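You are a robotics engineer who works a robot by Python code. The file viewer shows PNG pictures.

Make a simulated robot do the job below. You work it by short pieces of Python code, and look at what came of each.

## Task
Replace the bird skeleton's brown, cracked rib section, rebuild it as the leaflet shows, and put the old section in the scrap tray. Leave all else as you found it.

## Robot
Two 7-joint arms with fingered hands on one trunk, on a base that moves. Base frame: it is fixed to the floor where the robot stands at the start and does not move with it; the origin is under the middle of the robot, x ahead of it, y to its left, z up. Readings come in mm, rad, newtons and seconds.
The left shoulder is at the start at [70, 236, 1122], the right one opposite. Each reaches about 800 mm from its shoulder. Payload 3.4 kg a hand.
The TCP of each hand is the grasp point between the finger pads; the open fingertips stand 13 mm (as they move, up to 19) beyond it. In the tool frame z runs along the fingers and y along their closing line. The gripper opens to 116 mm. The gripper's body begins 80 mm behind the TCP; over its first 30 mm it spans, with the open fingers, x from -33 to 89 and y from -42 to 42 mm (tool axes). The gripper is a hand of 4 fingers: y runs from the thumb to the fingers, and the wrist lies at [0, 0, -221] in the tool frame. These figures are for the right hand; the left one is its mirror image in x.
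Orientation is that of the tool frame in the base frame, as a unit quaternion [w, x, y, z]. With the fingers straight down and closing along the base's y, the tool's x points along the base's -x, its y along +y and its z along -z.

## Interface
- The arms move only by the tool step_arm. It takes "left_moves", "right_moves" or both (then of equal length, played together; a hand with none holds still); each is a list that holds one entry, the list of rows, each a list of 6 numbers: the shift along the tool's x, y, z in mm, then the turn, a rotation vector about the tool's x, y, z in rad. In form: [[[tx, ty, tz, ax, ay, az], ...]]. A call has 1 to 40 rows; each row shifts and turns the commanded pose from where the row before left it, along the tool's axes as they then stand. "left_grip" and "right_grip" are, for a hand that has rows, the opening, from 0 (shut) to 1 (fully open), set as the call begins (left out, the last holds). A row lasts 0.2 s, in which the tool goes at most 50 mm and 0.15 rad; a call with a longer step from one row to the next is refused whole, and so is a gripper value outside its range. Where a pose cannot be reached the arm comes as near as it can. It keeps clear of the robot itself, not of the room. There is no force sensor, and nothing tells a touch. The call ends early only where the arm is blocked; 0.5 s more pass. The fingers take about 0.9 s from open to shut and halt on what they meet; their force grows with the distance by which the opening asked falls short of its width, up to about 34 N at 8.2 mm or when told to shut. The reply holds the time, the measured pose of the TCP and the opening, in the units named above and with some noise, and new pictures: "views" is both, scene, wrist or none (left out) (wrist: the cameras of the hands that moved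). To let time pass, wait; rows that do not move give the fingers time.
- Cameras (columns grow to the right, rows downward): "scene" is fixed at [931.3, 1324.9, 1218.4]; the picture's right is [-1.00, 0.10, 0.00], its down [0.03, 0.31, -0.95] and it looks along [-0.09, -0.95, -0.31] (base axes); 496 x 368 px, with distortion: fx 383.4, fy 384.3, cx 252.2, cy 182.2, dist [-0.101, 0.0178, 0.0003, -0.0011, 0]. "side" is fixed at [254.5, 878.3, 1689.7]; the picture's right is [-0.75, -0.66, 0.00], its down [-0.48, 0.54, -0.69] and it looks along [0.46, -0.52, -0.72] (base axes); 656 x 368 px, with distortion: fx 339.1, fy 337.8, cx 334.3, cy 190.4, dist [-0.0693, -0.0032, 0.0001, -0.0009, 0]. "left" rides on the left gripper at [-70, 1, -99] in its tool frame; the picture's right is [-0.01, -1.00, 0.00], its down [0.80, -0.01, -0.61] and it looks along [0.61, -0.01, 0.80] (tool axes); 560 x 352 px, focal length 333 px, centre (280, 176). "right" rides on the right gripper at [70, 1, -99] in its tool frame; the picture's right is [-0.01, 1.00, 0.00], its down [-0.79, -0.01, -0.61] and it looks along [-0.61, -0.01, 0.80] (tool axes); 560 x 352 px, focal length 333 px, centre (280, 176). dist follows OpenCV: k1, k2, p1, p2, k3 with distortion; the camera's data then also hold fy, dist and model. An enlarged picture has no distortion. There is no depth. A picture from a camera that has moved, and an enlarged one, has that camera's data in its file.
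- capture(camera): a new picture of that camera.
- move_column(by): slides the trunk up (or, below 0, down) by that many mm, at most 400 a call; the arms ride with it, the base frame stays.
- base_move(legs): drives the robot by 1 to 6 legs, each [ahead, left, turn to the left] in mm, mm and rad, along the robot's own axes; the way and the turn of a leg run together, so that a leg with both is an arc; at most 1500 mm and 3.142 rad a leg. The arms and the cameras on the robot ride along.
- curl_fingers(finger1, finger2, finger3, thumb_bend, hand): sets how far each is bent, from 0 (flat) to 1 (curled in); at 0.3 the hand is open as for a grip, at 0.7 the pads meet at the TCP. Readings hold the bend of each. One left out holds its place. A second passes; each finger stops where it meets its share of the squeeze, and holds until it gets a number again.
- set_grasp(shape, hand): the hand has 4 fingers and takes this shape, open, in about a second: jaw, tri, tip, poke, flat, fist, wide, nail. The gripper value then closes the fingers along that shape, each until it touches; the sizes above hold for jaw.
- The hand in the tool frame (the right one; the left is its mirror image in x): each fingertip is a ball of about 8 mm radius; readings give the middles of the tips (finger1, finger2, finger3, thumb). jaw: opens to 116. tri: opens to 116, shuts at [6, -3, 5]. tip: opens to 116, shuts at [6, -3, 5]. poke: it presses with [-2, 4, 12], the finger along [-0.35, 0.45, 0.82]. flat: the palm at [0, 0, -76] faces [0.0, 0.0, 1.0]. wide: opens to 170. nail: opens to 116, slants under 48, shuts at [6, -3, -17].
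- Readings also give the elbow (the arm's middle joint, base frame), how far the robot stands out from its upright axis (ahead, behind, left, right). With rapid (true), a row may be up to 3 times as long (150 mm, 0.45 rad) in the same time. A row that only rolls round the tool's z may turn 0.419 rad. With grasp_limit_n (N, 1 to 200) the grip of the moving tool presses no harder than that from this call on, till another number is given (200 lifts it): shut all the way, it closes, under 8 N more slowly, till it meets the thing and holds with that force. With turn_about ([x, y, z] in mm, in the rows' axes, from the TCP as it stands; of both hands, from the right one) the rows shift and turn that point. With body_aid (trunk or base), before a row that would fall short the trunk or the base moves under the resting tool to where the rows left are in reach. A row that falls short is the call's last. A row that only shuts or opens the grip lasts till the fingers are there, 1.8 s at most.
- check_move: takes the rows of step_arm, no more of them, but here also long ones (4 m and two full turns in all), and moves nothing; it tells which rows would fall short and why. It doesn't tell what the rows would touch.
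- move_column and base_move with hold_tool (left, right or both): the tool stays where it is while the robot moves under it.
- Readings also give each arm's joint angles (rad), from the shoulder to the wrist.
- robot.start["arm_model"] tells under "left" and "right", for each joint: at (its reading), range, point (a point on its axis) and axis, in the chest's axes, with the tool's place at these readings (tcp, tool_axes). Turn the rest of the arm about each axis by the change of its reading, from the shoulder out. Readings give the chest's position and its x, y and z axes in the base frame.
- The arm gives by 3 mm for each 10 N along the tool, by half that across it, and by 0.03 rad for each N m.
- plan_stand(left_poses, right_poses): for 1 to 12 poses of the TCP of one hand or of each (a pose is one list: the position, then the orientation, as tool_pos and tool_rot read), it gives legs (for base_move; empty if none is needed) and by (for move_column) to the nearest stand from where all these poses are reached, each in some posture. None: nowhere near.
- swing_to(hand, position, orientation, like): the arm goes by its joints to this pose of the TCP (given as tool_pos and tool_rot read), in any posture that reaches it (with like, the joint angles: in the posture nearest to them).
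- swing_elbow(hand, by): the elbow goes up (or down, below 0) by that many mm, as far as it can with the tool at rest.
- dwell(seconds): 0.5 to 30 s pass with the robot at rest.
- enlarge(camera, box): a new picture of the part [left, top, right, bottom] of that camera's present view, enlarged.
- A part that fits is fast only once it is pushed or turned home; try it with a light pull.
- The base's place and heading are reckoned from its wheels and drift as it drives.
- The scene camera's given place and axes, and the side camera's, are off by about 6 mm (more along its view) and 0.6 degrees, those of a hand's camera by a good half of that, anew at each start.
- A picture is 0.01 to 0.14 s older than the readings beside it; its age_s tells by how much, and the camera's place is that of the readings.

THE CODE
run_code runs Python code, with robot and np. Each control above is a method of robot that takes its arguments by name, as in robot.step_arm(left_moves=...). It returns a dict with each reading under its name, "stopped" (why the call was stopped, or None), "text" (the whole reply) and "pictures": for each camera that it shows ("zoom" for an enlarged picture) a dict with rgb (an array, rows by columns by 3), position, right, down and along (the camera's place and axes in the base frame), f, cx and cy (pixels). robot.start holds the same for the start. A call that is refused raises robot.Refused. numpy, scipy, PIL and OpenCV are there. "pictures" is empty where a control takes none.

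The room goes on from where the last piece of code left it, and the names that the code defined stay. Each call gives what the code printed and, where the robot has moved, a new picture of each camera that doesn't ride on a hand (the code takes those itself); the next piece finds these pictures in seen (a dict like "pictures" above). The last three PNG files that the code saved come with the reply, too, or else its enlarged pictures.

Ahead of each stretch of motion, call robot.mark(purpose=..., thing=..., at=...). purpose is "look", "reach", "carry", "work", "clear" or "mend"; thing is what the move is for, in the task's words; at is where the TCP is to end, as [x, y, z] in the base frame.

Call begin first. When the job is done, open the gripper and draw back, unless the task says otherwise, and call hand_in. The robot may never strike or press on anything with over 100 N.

Request:
begin()

```text
The code runs in /workdir/runs/start0.
t: 0.0
left_tool_pos: [370.8, 297.6, 1151.2]
left_tool_rot: [-0.001, -0.001, 1.0, -0.001]
left_finger_gap: 115.9
left_shape: jaw
left_bend: [0.3, 0.3, 0.3, 0.3]
left_fingertips: [[-18.4, 66.4, 4.3], [18.5, 65.5, 5.0], [19.4, -65.7, 5.4], [-18.5, -65.4, 4.4]]
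left_joint angles: [2.478, 1.127, -1.815, 1.848, -1.019, 2.012, -0.771]
left_elbow: [159.6, 471.4, 1230.6]
right_tool_pos: [557.2, -115.4, 1181.6]
right_tool_rot: [0.0, 0.0, 1.0, 0.0]
right_finger_gap: 116.0
right_shape: jaw
right_bend: [0.3, 0.3, 0.3, 0.3]
right_fingertips: [[19.1, 65.9, 5.6], [-18.3, 66.1, 4.8], [-19.0, -65.8, 4.9], [19.6, -66.5, 5.1]]
right_joint angles: [2.135, 0.052, -1.705, 0.503, -1.196, 2.011, 2.066]
right_elbow: [303.2, -222.3, 1265.9]
trunk travel left (down, up): [-629.0, 311.0]
robot x, y, heading: [0.6, 0.1, -0.003]
stands out: [607.0, 263.0, 541.0, 293.0]
chest position: [3.8, 0.7, 1123.2]
chest axes: [[1.0, 0.0, -0.0027], [0.0, 1.0, -0.001], [0.0027, 0.001, 1.0]]
at 0 s; pictures: scene, side
```

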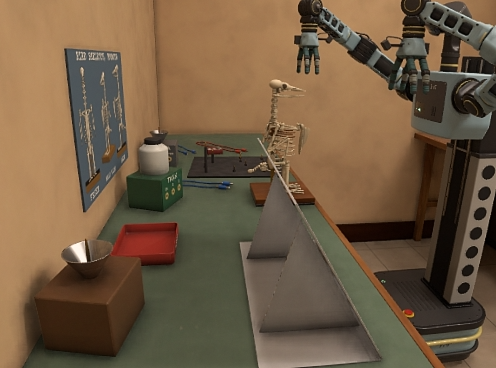

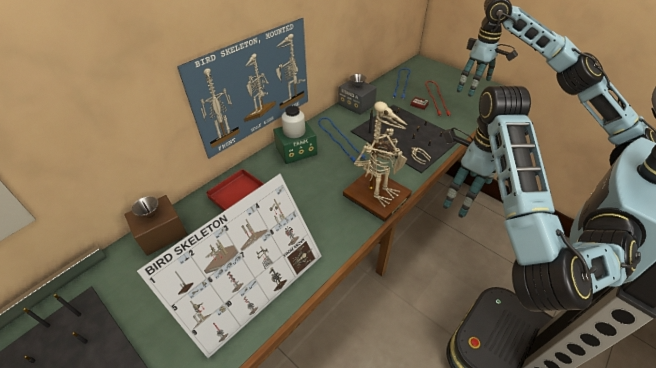

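```python
from PIL import Image
import cv2
def save(p,name):
    Image.fromarray(p['rgb']).save(name)
def zoom(cam,box,name):
    r=robot.enlarge(camera=cam,box=box)
    p=r['pictures']['zoom']; save(p,name); return p
z1=zoom('side',[130,165,330,365],'z1.png')
z2=zoom('side',[330,85,450,225],'z2.png')
z3=zoom('scene',[180,70,330,215],'z3.png')
print(z1['rgb'].shape, {k:v for k,v in z1.items() if k!='rgb'})
print(robot.start.keys())
print(robot.start['arm_model'])
```

```text
(373, 656, 3) {'position': array([ 254.5,  878.3, 1689.7]), 'right': array([-0.7514, -0.6599,  0.    ]), 'down': array([-0.4755,  0.5415, -0.6933]), 'along': array([ 0.4575, -0.5209, -0.7206]), 'f': 601.1, 'cx': 521.9, 'cy': 46.4, 'age_s': 0.037}
dict_keys(['stopped', 'text', 't', 'left_tool_pos', 'left_tool_rot', 'left_finger_gap', 'left_shape', 'left_bend', 'left_fingertips', 'left_joint angles', 'left_elbow', 'right_tool_pos', 'right_tool_rot', 'right_finger_gap', 'right_shape', 'right_bend', 'right_fingertips', 'right_joint angles', 'right_elbow', 'trunk travel left (down, up)', 'robot x, y, heading', 'stands out', 'chest position', 'chest axes', 'pictures', 'arm_model'])
{'left': {'at': [2.47837, 1.12713, -1.81462, 1.849, -1.0198, 2.01219, -0.77056], 'range': [[-1.15192, 2.96706], [-0.40143, 2.56563], [-2.56563, 2.56563], [0.03491, 2.51327], [-2.86234, 2.86234], [-2.00713, 2.00713], [-3.00197, 3.00197]], 'point': [[66.9, 168.0, 0.4], [66.9, 234.9, 0.5], [88.5, 309.0, 28.4], [159.8, 469.9, 109.1], [233.8, 428.5, 164.4], [363.5, 294.6, 253.0], [363.7, 294.6, 198.0]], 'axis': [[0.0, -1.0, -0.001], [-0.7897, -0.0006, 0.6135], [-0.2633, -0.9029, -0.3399], [0.6325, 0.1044, -0.7675], [-0.6281, 0.649, -0.4294], [0.7173, 0.6968, 0.0038], [-0.0044, -0.0009, 1.0]], 'slides': [False, False, False, False, False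, False, False], 'tcp': [364.4, 294.8, 31.6], 'tool_axes': [[-1.0, -0.0002, -0.0044], [-0.0002, 1.0, 0.0009], [0.0044, 0.0009, -1.0]]}, 'right': {'at': [2.13524, 0.05306, -1.70484, 0.50248, -1.19625, 2.00975, 2.06717], 'range': [[-1.15192, 2.96706], [-0.40143, 2.56563], [-2.56563, 2.56563], [0.03491, 2.51327], [-2.86234, 2.86234], [-2.00713, 2.00713], [-3.00197, 3.00197]], 'point': [[66.9, -170.3, 0.1], [66.9, -237.2, 0.0], [136.1, -241.6, 44.0], [300.6, -223.5, 144.3], [386.5, -207.4, 195.6], [550.3, -118.7, 284.3], [550.6, -118.6, 229.3]], 'axis': [[0.0, -1.0, -0.001], [0.5372, 0.0009, -0.8435], [0.8423, -0.0535, 0.5364], [-0.5264, 0.1326, 0.8398], [0.794, 0.4298, 0.4298], [-0.4755, 0.8797, -0.0013], [0.0053, 0.0014, -1.0]], 'slides': [False, False, False, False, False, False, False], 'tcp': [551.5, -118.4, 62.9], 'tool_axes': [[-1.0, 0.0008, -0.0053], [0.0008, 1.0, 0.0014], [0.0053, 0.0014, -1.0]]}}
at 0 s; pictures: z1.png, z2.png, z3.png
```

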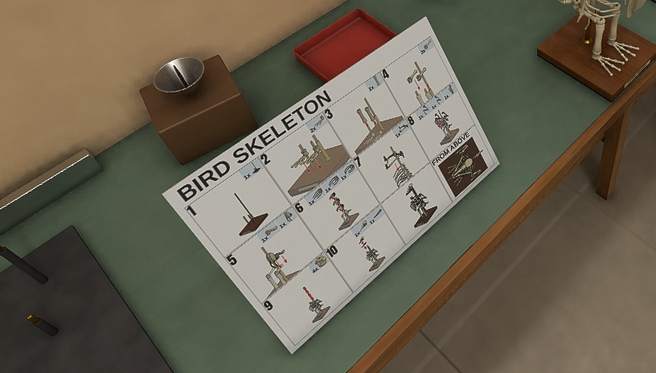

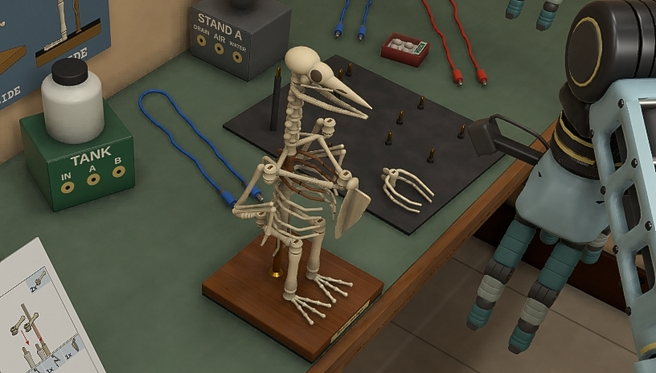

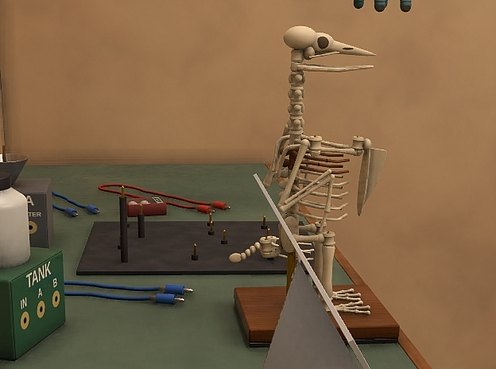

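```python
z1=zoom('side',[140,215,250,290],'z1.png')
z2=zoom('side',[215,175,325,250],'z2.png')
z3=zoom('side',[165,275,275,360],'z3.png')
```

```text
at 0 s; pictures: z1.png, z2.png, z3.png
```

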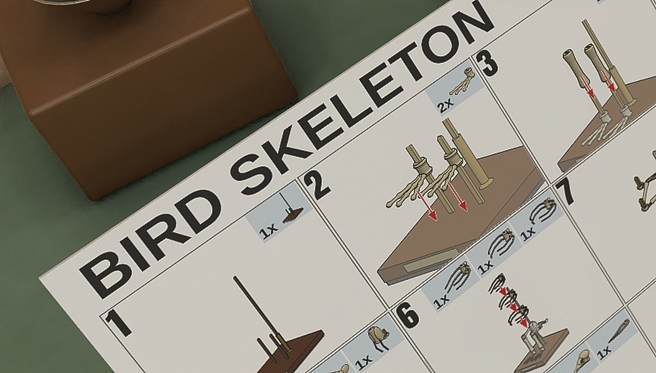

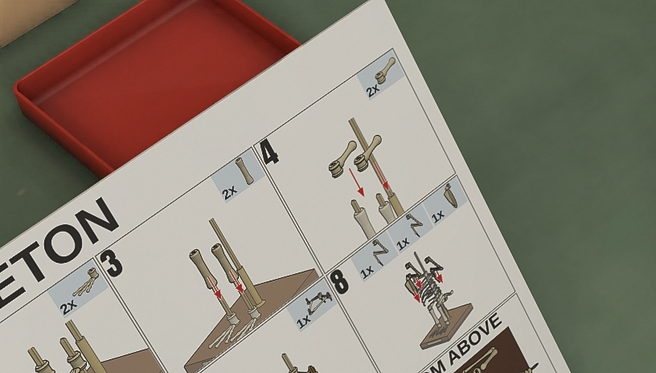

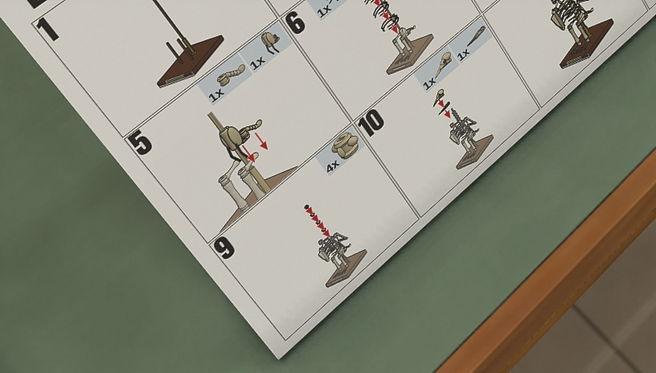

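```python
z1=zoom('side',[220,225,330,300],'z1.png')
z2=zoom('side',[340,95,450,165],'z2.png')
z3=zoom('side',[340,135,450,205],'z3.png')
```

```text
at 0 s; pictures: z1.png, z2.png, z3.png
```

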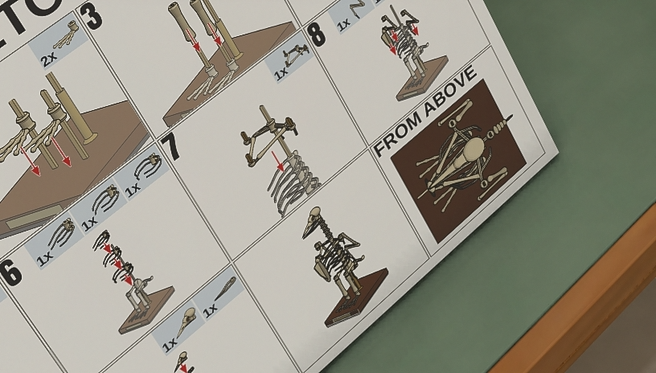

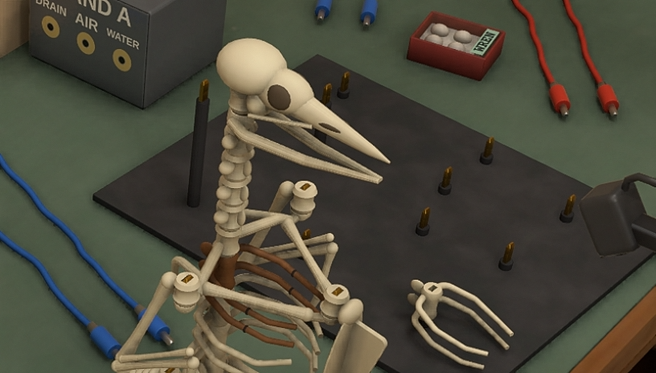

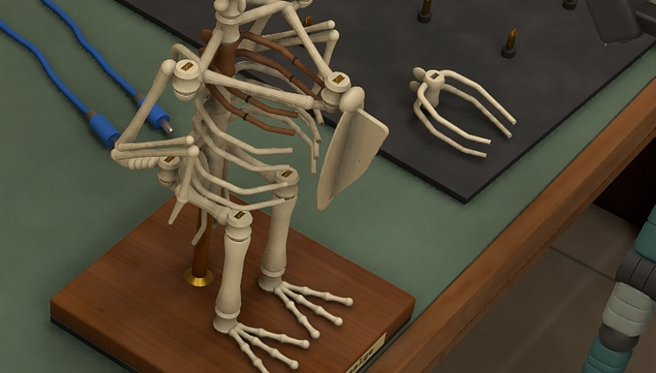

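```python
s1=zoom('scene',[245,72,327,133],'z1.png')
s2=zoom('scene',[245,112,327,173],'z2.png')
s3=zoom('scene',[190,130,272,191],'z3.png')
for s in (s1,s2,s3): print({k:v for k,v in s.items() if k!='rgb'}, s['rgb'].shape)
```

```text
{'position': array([ 931.3, 1324.9, 1218.4]), 'right': array([-0.9951,  0.0994,  0.    ]), 'down': array([ 0.0307,  0.3076, -0.951 ]), 'along': array([-0.0945, -0.9463, -0.3092]), 'f': 2274.9, 'cx': 44.4, 'cy': 660.6, 'age_s': 0.021} (369, 496, 3)
{'position': array([ 931.3, 1324.9, 1218.4]), 'right': array([-0.9951,  0.0994,  0.    ]), 'down': array([ 0.0307,  0.3076, -0.951 ]), 'along': array([-0.0945, -0.9463, -0.3092]), 'f': 2300.7, 'cx': 43.4, 'cy': 423.6, 'age_s': 0.021} (369, 496, 3)
{'position': array([ 931.3, 1324.9, 1218.4]), 'right': array([-0.9951,  0.0994,  0.    ]), 'down': array([ 0.0307,  0.3076, -0.951 ]), 'along': array([-0.0945, -0.9463, -0.3092]), 'f': 2311.6, 'cx': 376.2, 'cy': 315.5, 'age_s': 0.021} (369, 496, 3)
at 0 s; pictures: z1.png, z2.png, z3.png
```

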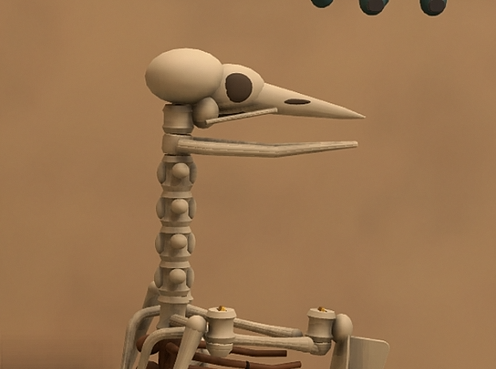

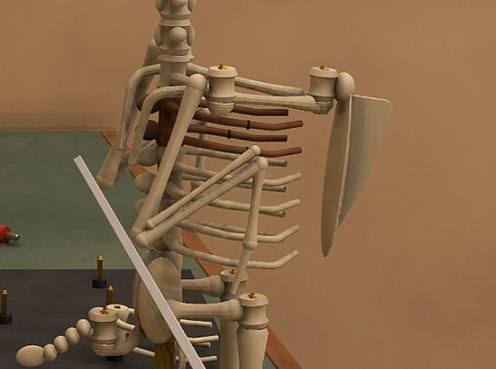

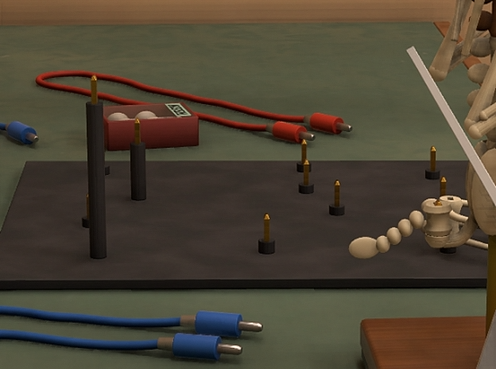

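```python
def cap(cam,name=None):
    r=robot.capture(camera=cam); p=r['pictures'][cam]
    if name: save(p,name)
    return p
L0=cap('left','l.png'); R0=cap('right','r.png')
for s in (L0,R0): print({k:v for k,v in s.items() if k!='rgb'}, s['rgb'].shape)
def ray(p,u,v):
    d=np.array(p['along'])+np.array(p['right'])*(u-p['cx'])/p['f']+np.array(p['down'])*(v-p['cy'])/p['f']
    return np.array(p['position'],float), d/np.linalg.norm(d)
def tri(*obs):
    A=np.zeros((3,3));b=np.zeros(3)
    rs=[ray(*o) for o in obs]
    for o,d in rs:
        M=np.eye(3)-np.outer(d,d);A+=M;b+=M@o
    X=np.linalg.solve(A,b)
    res=[np.linalg.norm((np.eye(3)-np.outer(d,d))@(X-o)) for o,d in rs]
    return X.round(1),np.round(res,1)
def proj(p,X):
    d=np.array(X,float)-np.array(p['position'])
    z=d@np.array(p['along'])
    return np.array([p['cx']+p['f']*(d@np.array(p['right']))/z, p['cy']+p['f']*(d@np.array(p['down']))/z])
def onz(p,u,v,z):
    o,d=ray(p,u,v); return o+d*(z-o[2])/d[2]
d2=z2;d3=z3
print('beak',tri((s1,366,117),(d2,390,162)))
print('jaw tip',tri((s1,358,144),(d2,381,180)))
print('stern pin',tri((s1,321,308),(d2,336,291)))
print('wing pin L',tri((s1,221,308),(d2,187,278)))
print('tall post',tri((s3,93,75),(d2,206,80)))
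print('tall post base',tri((s3,98,257),(d2,194,205)))
```

```text
{'position': array([ 440. ,  298.8, 1249.5]), 'right': array([ 0.0097, -1.    ,  0.0012]), 'down': array([-0.7953, -0.007 ,  0.6061]), 'along': array([-0.6061, -0.0068, -0.7954]), 'f': 332.9, 'cx': 280.0, 'cy': 176.0, 'age_s': 0.026} (352, 560, 3)
{'position': array([ 487.6, -117.6, 1280.9]), 'right': array([ 0.0092,  1.    , -0.0011]), 'down': array([ 0.7946, -0.0066,  0.6071]), 'along': array([ 0.6071, -0.0065, -0.7947]), 'f': 332.9, 'cx': 280.0, 'cy': 176.0, 'age_s': 0.026} (352, 560, 3)
beak (array([ 637.9,  120.9, 1117.1]), array([4.3, 4.3]))
jaw tip (array([ 641.5,  120.6, 1103.2]), array([4.3, 4.3]))
stern pin (array([ 657.5,  121.7, 1016.2]), array([5.3, 5.3]))
wing pin L (array([ 723.8,  183.8, 1027.7]), array([4.6, 4.6]))
tall post (array([ 963.5, -171.4,  895.4]), array([6.8, 6.8]))
tall post base (array([ 964.2, -171.3,  770.7]), array([7.7, 7.7]))
at 0 s; pictures: l.png, r.png
```

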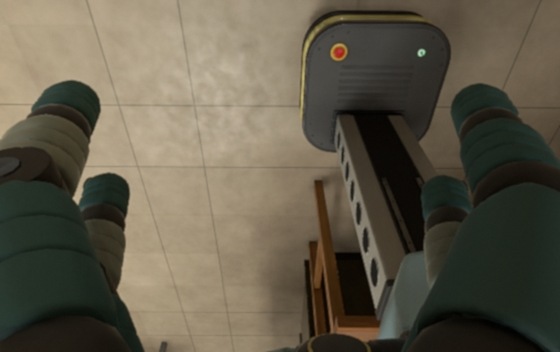

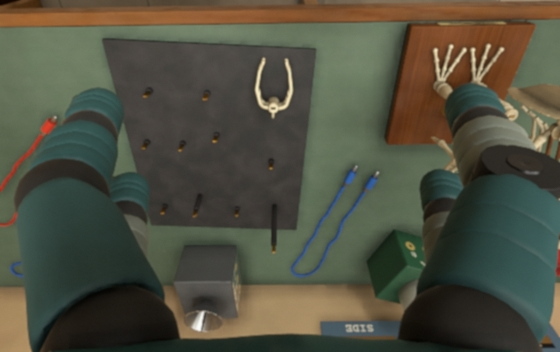

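```python
r1=zoom('right',[100,30,330,260],'z1.png')
r2=zoom('right',[225,50,325,125],'z2.png')
r3=zoom('right',[380,15,560,190],'z3.png')
for s in (r1,r2,r3): print({k:v for k,v in s.items() if k!='rgb'}, s['rgb'].shape)
```

```text
{'position': array([ 487.6, -117.6, 1280.9]), 'right': array([ 0.0092,  1.    , -0.0011]), 'down': array([ 0.7946, -0.0066,  0.6071]), 'along': array([ 0.6071, -0.0065, -0.7947]), 'f': 509.5, 'cx': 379.5, 'cy': 223.4, 'age_s': 0.026} (352, 560, 3)
{'position': array([ 487.6, -117.6, 1280.9]), 'right': array([ 0.0092,  1.    , -0.0011]), 'down': array([ 0.7946, -0.0066,  0.6071]), 'along': array([ 0.6071, -0.0065, -0.7947]), 'f': 1562.6, 'cx': 303.5, 'cy': 591.4, 'age_s': 0.026} (352, 560, 3)
{'position': array([ 487.6, -117.6, 1280.9]), 'right': array([ 0.0092,  1.    , -0.0011]), 'down': array([ 0.7946, -0.0066,  0.6071]), 'along': array([ 0.6071, -0.0065, -0.7947]), 'f': 669.7, 'cx': -3.2, 'cy': 323.8, 'age_s': 0.026} (352, 560, 3)
at 0 s; pictures: z1.png, z2.png, z3.png
```

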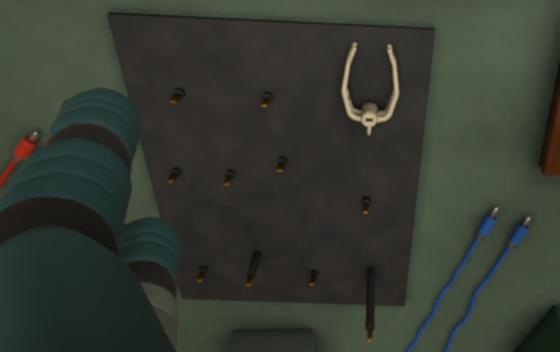

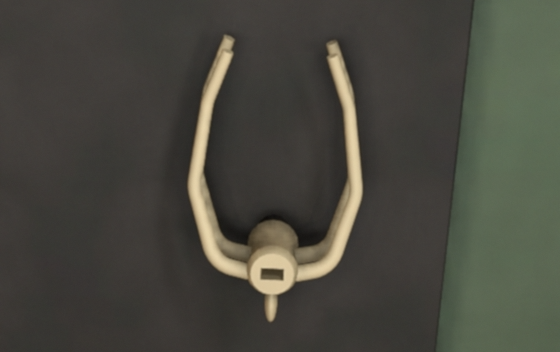

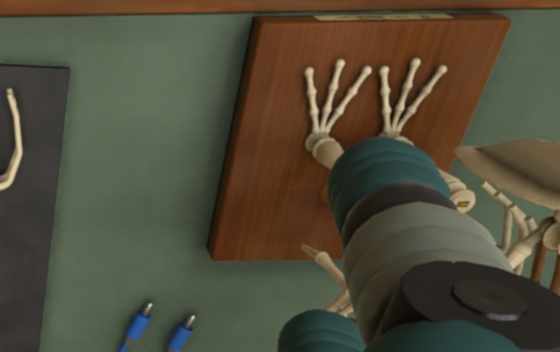

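```python
h1=zoom('scene',[270,0,380,82],'z1.png')
h2=zoom('side',[420,130,570,220],'z2.png')
h3=zoom('scene',[350,0,496,110],'z3.png')
```

```text
at 0 s; pictures: z1.png, z2.png, z3.png
```

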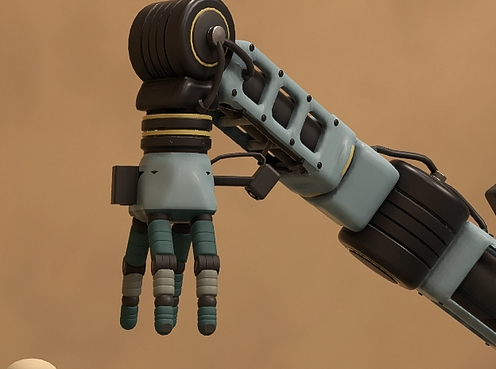

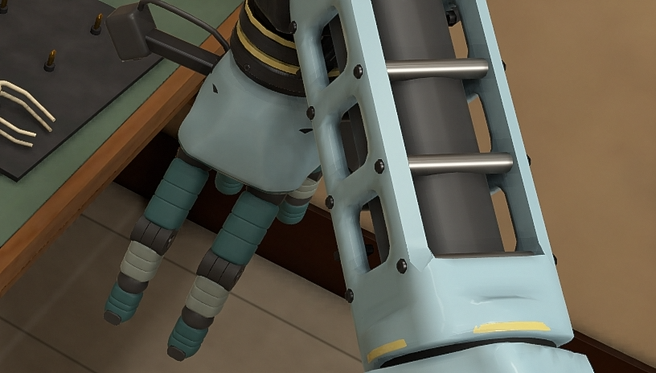

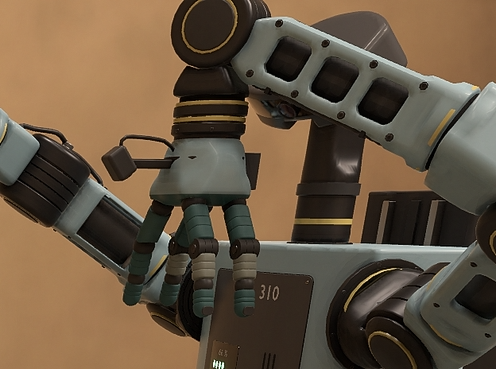

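```python
def up(p,name,k=2,crop=None):
    im=p['rgb']
    if crop: im=im[crop[1]:crop[3],crop[0]:crop[2]]
    Image.fromarray(cv2.resize(im,None,fx=k,fy=k,interpolation=cv2.INTER_CUBIC)).save(name)
a1=zoom('scene',[262,76,312,128],'t.png'); up(a1,'z1.png',2)
a2=zoom('side',[360,98,412,150],'t.png'); up(a2,'z2.png',2)
a3=zoom('side',[355,130,415,180],'t.png'); up(a3,'z3.png',2)
for s in (a1,a2,a3): print({k:v for k,v in s.items() if k in('f','cx','cy')}, s['rgb'].shape)
```

```text
{'f': 2675.9, 'cx': 2.4, 'cy': 747.2} (369, 496, 3)
{'f': 2384.1, 'cx': -38.4, 'cy': 658.3} (373, 656, 3)
{'f': 2499.8, 'cx': -47.9, 'cy': 450.2} (373, 656, 3)
at 0 s; pictures: z2.png, t.png, z3.png
```

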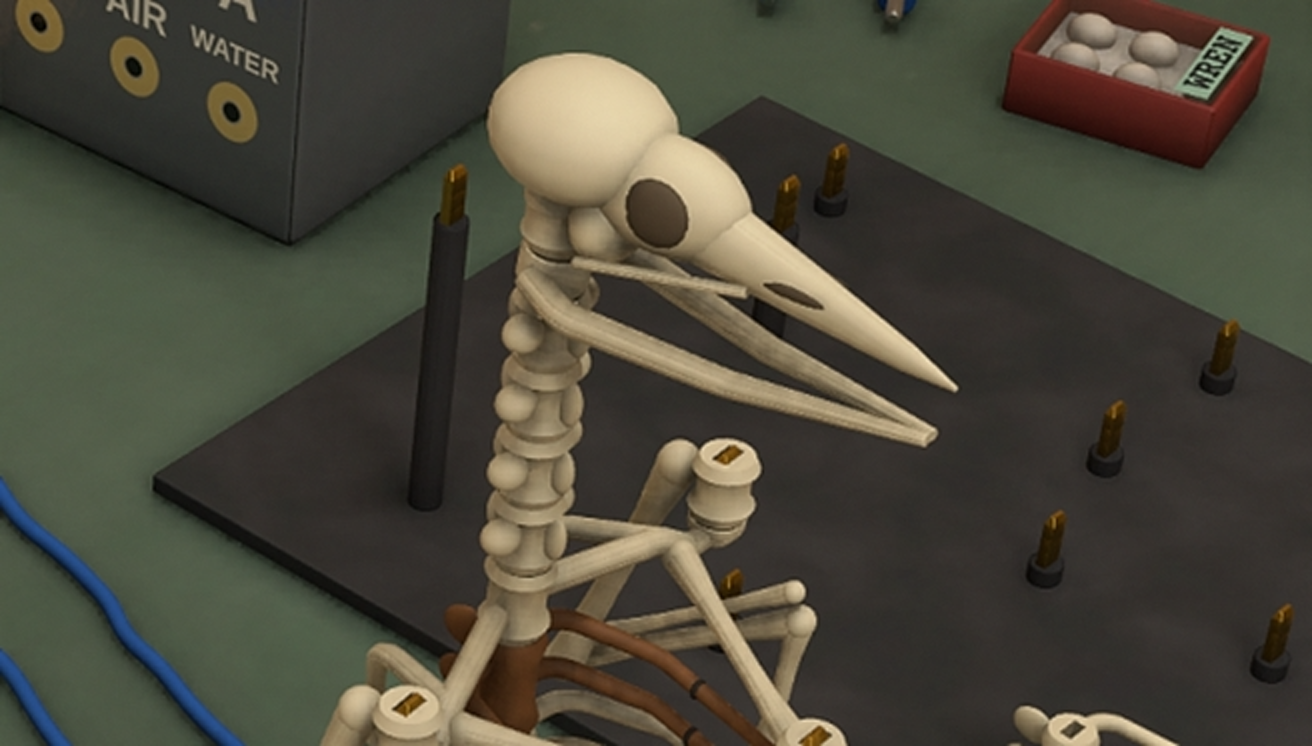

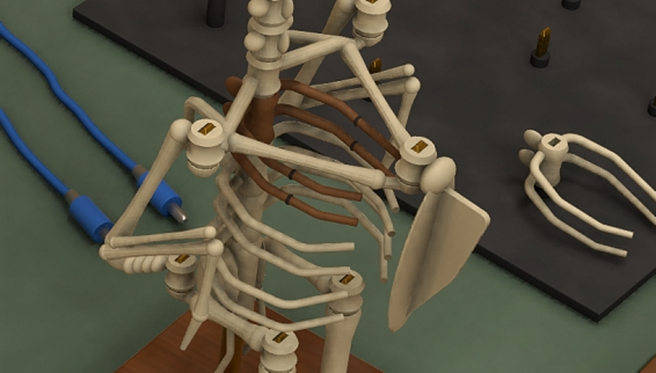

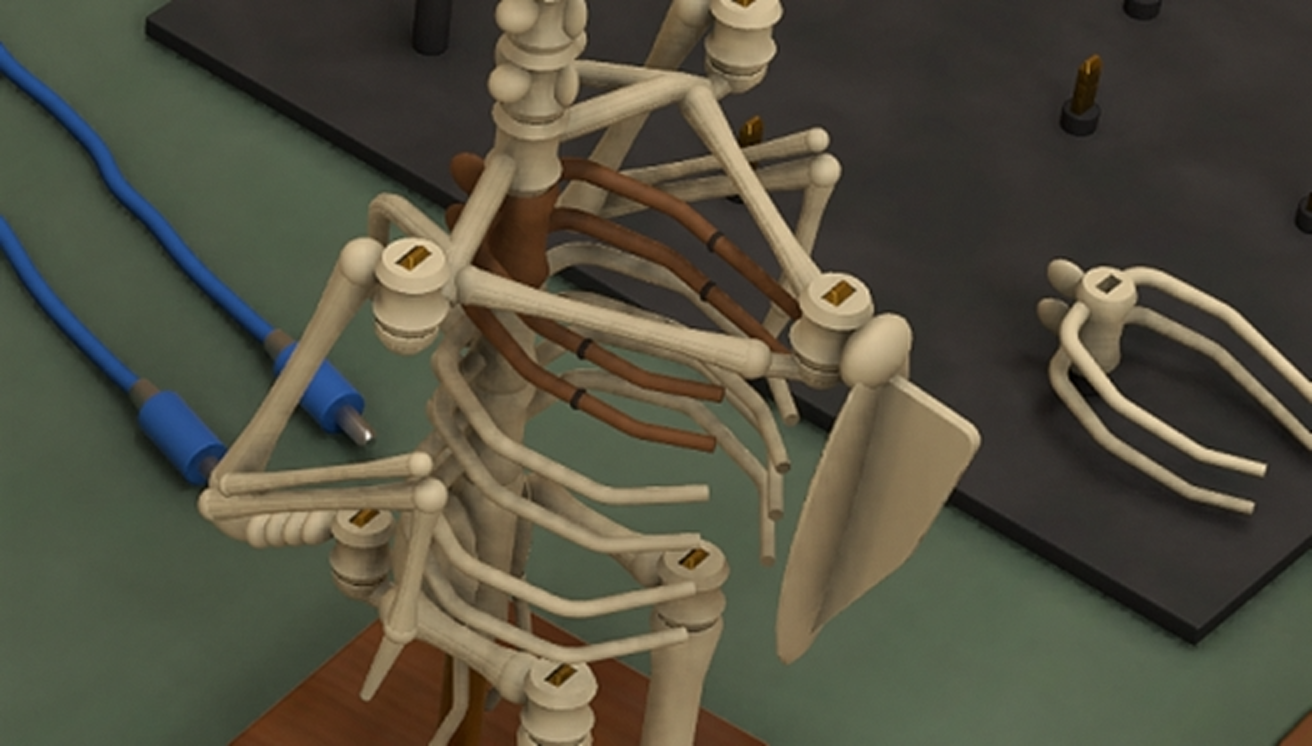

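```python
SC=robot.start['pictures']['scene']; SD=robot.start['pictures']['side']
print({k:v for k,v in SC.items() if k!='rgb'})
def Z(cam,box):
    return robot.enlarge(camera=cam,box=[int(round(b)) for b in box])['pictures']['zoom']
def grid(p,name,k=2,step=50,crop=None,marks=None):
    im=cv2.resize(p['rgb'],None,fx=k,fy=k,interpolation=cv2.INTER_CUBIC).copy()
    H,W=p['rgb'].shape[:2]
    if step:
        for u in range(0,W,step):
            cv2.line(im,(int((u+.5)*k),0),(int((u+.5)*k),8),(255,255,0),1); cv2.putText(im,str(u),(int(u*k)+2,20),0,0.4,(255,255,0),1)
        for v in range(0,H,step):
            cv2.line(im,(0,int((v+.5)*k)),(8,int((v+.5)*k)),(255,255,0),1); cv2.putText(im,str(v),(10,int(v*k)+4),0,0.4,(255,255,0),1)
    if marks is not None:
        for m in marks:
            cv2.drawMarker(im,(int(round((m[0]+.5)*k-.5)),int(round((m[1]+.5)*k-.5))),(0,255,255),cv2.MARKER_CROSS,9,1)
    if crop: im=im[crop[1]*k:crop[3]*k,crop[0]*k:crop[2]*k]
    Image.fromarray(im).save(name)
m1=Z('scene',[186,135,269,196]); grid(m1,'z1.png',2)
m2=Z('side',[350,100,460,162]); grid(m2,'z2.png',2)
m3=Z('right',[110,80,310,260]); grid(m3,'z3.png',2)
```

```text
{'position': array([ 931.3, 1324.9, 1218.4]), 'right': array([-0.9951,  0.0994,  0.    ]), 'down': array([ 0.0307,  0.3076, -0.951 ]), 'along': array([-0.0945, -0.9463, -0.3092]), 'f': 383.4, 'cx': 252.2, 'cy': 182.2, 'fy': 384.3, 'dist': array([-0.101 ,  0.0178,  0.0003, -0.0011,  0.    ]), 'model': 'radial', 'age_s': 0.021}
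at 0 s; pictures: z1.png, z2.png, z3.png
```

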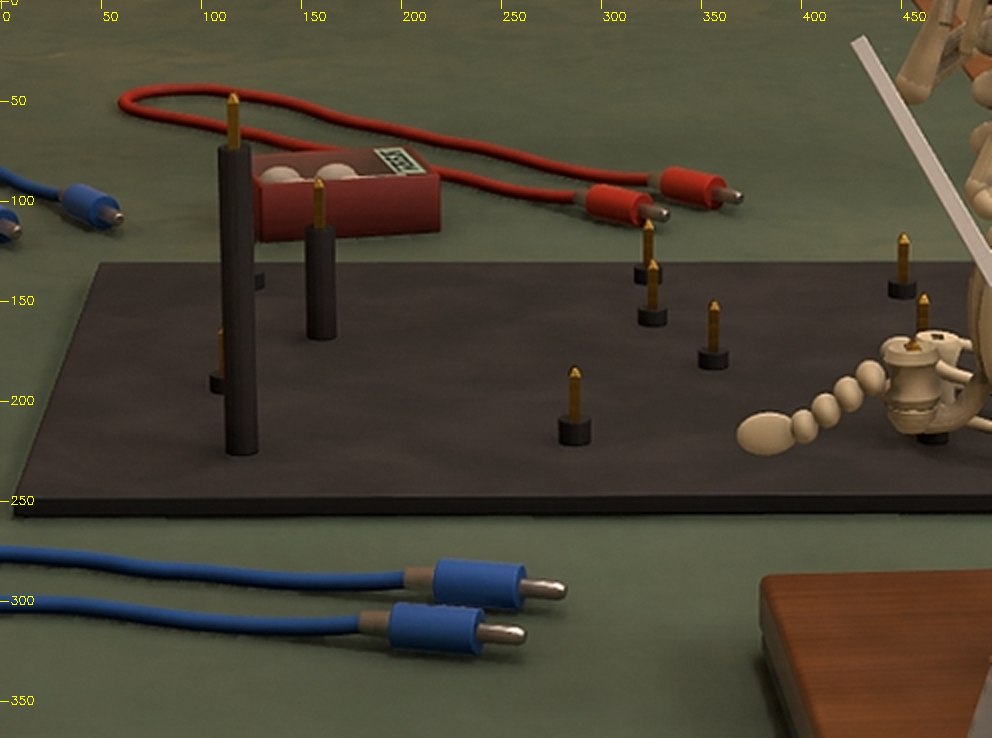

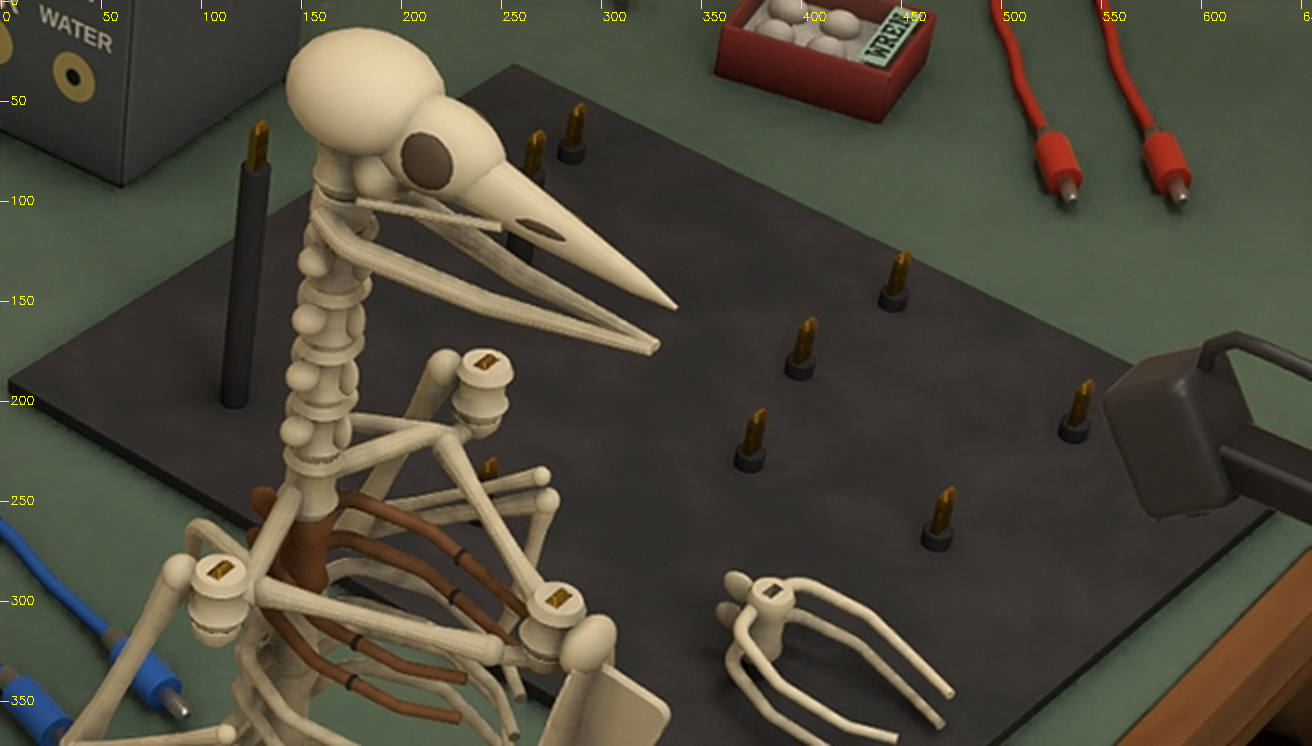

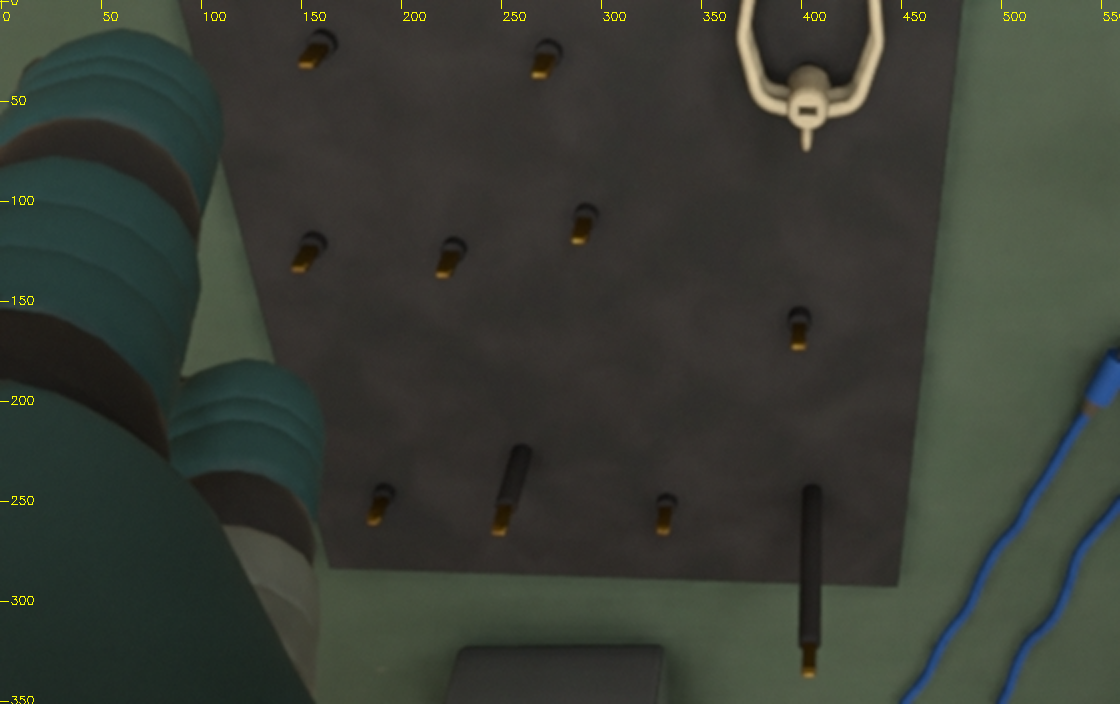

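```python
from scipy.optimize import least_squares
from scipy.spatial.transform import Rotation as Rot
def h(p,u,v,k=2): return (p,(u+.5)/k-.5,(v+.5)/k-.5)
OB={
'J':[h(m1,233,94),h(m2,262,121),h(m3,809,674)],
'H':[h(m1,318,179),h(m2,539,130),h(m3,499,532)],
'G':[h(m2,580,103),h(m3,373,522)],
'I':[h(m1,222,325),h(m3,664,531)],
'C':[h(m1,648,220),h(m2,905,251),h(m3,298,269)],
'D':[h(m1,653,259),h(m2,811,318),h(m3,442,275)],
'E':[h(m1,714,300),h(m2,761,408),h(m3,578,241)],
'F':[h(m1,574,367),h(m2,491,458),h(m3,798,347)],
'A':[h(m1,904,233),h(m2,1088,380),h(m3,305,66)],
'B':[h(m1,923,293),h(m2,950,487),h(m3,538,76)],
'K':[h(m1,937,337),h(m2,773,590),h(m3,808,110)],
'matFR':[h(m1,100,263),h(m2,514,64),h(m3,330,568)],
'matFL':[h(m1,15,498),h(m2,9,380),h(m3,898,585)],
'beak':[(s1,366,117),h(m2,677,307)],
'jawtip':[(s1,358,144),h(m2,657,347)],
'stpin':[(s1,321,307),h(m2,559,597)],
'wingL':[(s1,221,307),h(m2,221,569)],
'tailpin':[h(m1,913,342),h(a3,364,515)],
'hipL':[(s2,252,295),h(a3,559,675)],
'hipR':[(s2,232,270),h(a3,694,557)],
}
def camkey(p):
    pos=np.array(p['position'])
    if np.allclose(pos,SC['position'],atol=.2): return 'scene'
    if np.allclose(pos,SD['position'],atol=.2): return 'side'
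    return 'right'
def adj(p,c):
    # c: 3 shift (camera axes), 3 rot (camera axes)
    Rm=np.array([p['right'],p['down'],p['along']]).T
    U,_,Vt=np.linalg.svd(Rm);Rm=U@Vt
    R2=Rm@Rot.from_rotvec(c[3:6]).as_matrix()
    q=dict(p);q['position']=np.array(p['position'])+Rm@c[:3];q['right'],q['down'],q['along']=R2.T
    return q
names=list(OB);cams=['scene','side','right']
X0=np.array([tri(*OB[n])[0] for n in names])
def res(x):
    C={c:x[6*i:6*i+6] for i,c in enumerate(cams)};X=x[18:].reshape(-1,3);r=[]
    for n,Xi in zip(names,X):
        for p,u,v in OB[n]:
            r+=list((proj(adj(p,C[camkey(p)]),Xi)-[u,v])/0.6)
    for c in cams:
        s=(4,4,8,.007,.007,.007) if c!='right' else (2.5,2.5,3,.005,.005,.005)
        r+=list(C[c]/np.array(s))
    zs=np.array([X[names.index(n)][2] for n in 'GCDEFAB'])
    r+=list((zs-zs.mean())/0.2)
    r.append((X[names.index('matFR')][2]-X[names.index('matFL')][2])/0.3)
    return np.array(r)
sol=least_squares(res,np.r_[np.zeros(18),X0.ravel()],x_scale=np.r_[[1,1,1,.001,.001,.001]*3,np.ones(X0.size)])
C0={c:sol.x[6*i:6*i+6] for i,c in enumerate(cams)};P0=dict(zip(names,sol.x[18:].reshape(-1,3)))
np.set_printoptions(precision=3,suppress=True,linewidth=160)
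print(sol.cost,C0)
for n in names: print(n,P0[n].round(1))
t1=Z('side',[195,160,305,222]); grid(t1,'z1.png',1)
t2=Z('scene',[100,205,200,279]); grid(t2,'z2.png',1)
t3=Z('scene',[300,120,496,368]); grid(t3,'z3.png',2)
```

```text
21.473788102401485 {'scene': array([ 3.438,  4.233,  0.739,  0.005,  0.015, -0.009]), 'side': array([-0.598, -0.389,  4.924, -0.003, -0.002, -0.005]), 'right': array([-0.39 ,  1.772, -1.377, -0.004, -0.002,  0.002])}
J [ 942.4 -135.7  909. ]
H [ 914.4 -280.6  847.6]
G [ 939.4 -354.3  814.1]
I [ 948.9 -210.1  812.5]
C [ 790.  -352.1  814. ]
D [ 793.4 -290.8  814. ]
E [ 777.  -230.2  814. ]
F [ 832.7 -139.7  814.3]
A [ 696.8 -324.7  814.1]
B [ 702.  -235.6  814. ]
K [ 712.1 -131.3  825.3]
matFR [ 997.4 -398.1  788.2]
matFL [1014.4  -90.   788.1]
beak [ 627.8  144.6 1126.2]
jawtip [ 631.3  144.2 1112.5]
stpin [ 646.   144.3 1027.4]
wingL [ 711.6  204.2 1037.2]
tailpin [759.2 144.  897.5]
hipL [684.7 170.2 911.3]
hipR [685.1 117.8 911.6]
at 0 s; pictures: z1.png, z2.png, z3.png
```

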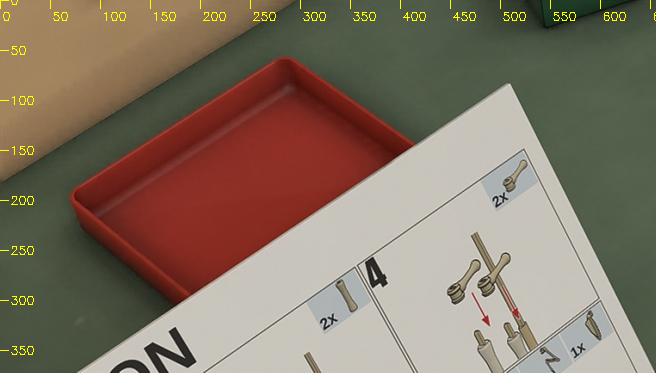

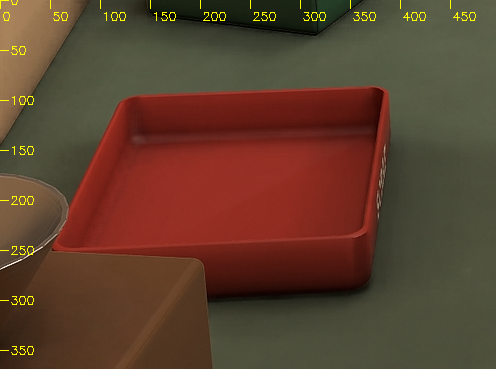

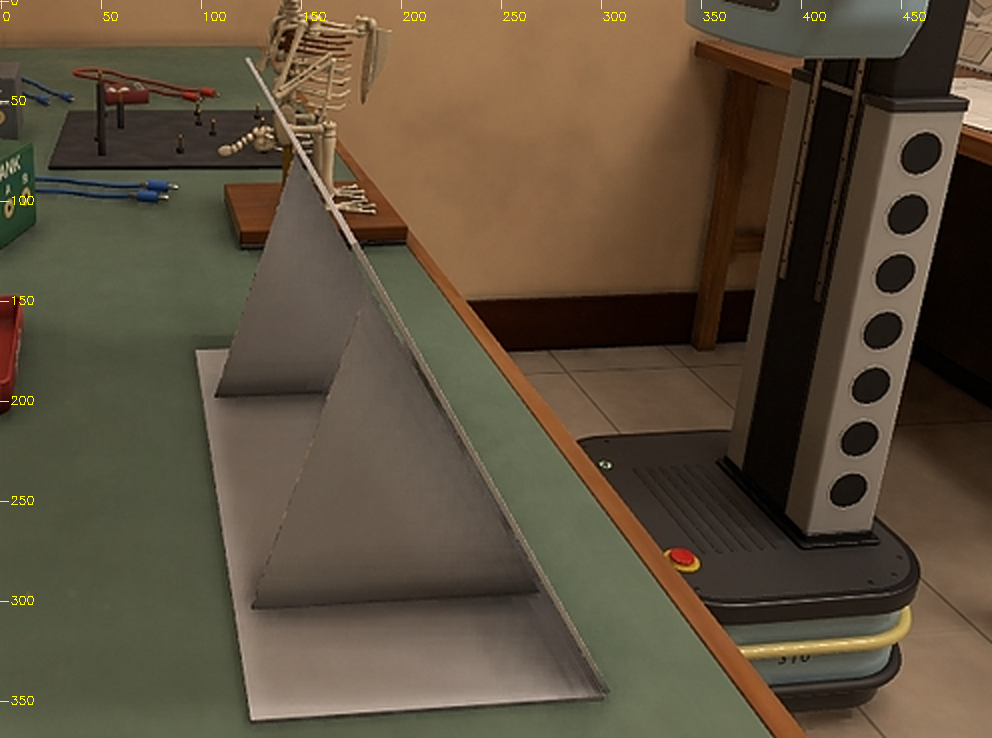

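```python
def A0(p): return adj(p,C0[camkey(p)])
print('tray far-right rim',tri((A0(t1),287,58),(A0(t2),121,98)))
print('tray far-left rim',tri((A0(t1),72,194),(A0(t2),52,249)))
zr=tri((A0(t1),287,58),(A0(t2),121,98))[0][2]
for uv in[(387,89),(368,234)]: print(onz(A0(t2),*uv,zr))
# table edge
for uv in[(410,232),(805,735)]: print('edge',onz(*h(A0(t3),*uv),782))
for uv in[(225,185),(240,228),(408,228)]: print('stand',onz(*h(A0(t3),*uv),805))
for uv in[(252,17),(510,15),(208,247)]: print('stand',onz(A0(r3),*uv,805))
def ony(p,u,v,y):
    o,d=ray(p,u,v); return o+d*(y-o[1])/d[1]
def onx(p,u,v,x):
    o,d=ray(p,u,v); return o+d*(x-o[0])/d[0]
for uv in[(183,48),(146,76),(222,76),(178,104),(178,133),(177,156),(176,192),(176,227),(175,262),(175,297)]: print(uv,ony(A0(s1),*uv,144).round(1))
for uv in[(247,60),(605,692)]: print('leaflet',h(A0(t3),*uv)[1:])
full=Z('side',[0,0,656,368])
print('leaf top R',tri(h(A0(t3),247,60),(A0(t1),509,84)))
grid(a1,'z1.png',2)
t4=Z('scene',[165,220,190,265]); grid(t4,'z2.png',2)
t5=Z('side',[330,170,656,368]); grid(t5,'z3.png',2)
```

```text
tray far-right rim (array([1153.4,  393.5,  805.8]), array([1.1, 1.1]))
tray far-left rim (array([1151. ,  557.1,  806.1]), array([0.3, 0.3]))
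[1014.957  390.84   805.8  ]
[1011.509  555.062  805.8  ]
edge [586.165 184.517 782.   ]
edge [582.529 924.72  782.   ]
stand [789.994  63.168 805.   ]
stand [789.713 218.549 805.   ]
stand [603.143 232.547 805.   ]
stand [600.791  49.839 805.   ]
stand [601.635 220.861 805.   ]
stand [778.495  52.531 805.   ]
(183, 48) [ 724.6  144.  1159.7]
(146, 76) [ 743.3  144.  1145.8]
(222, 76) [ 704.   144.  1146.1]
(178, 104) [ 726.3  144.  1132. ]
(178, 133) [ 725.9  144.  1117.5]
(177, 156) [ 726.   144.  1105.9]
(176, 192) [ 726.   144.  1087.6]
(176, 227) [ 725.4  144.  1069.6]
(175, 262) [ 725.4  144.  1051.5]
(175, 297) [ 724.8  144.  1033.2]
leaflet (123.25, 29.75)
leaflet (302.25, 345.75)
leaf top R (array([ 817.7,  466.6, 1043.2]), array([0.7, 0.7]))
at 0 s; pictures: z1.png, z2.png, z3.png
```

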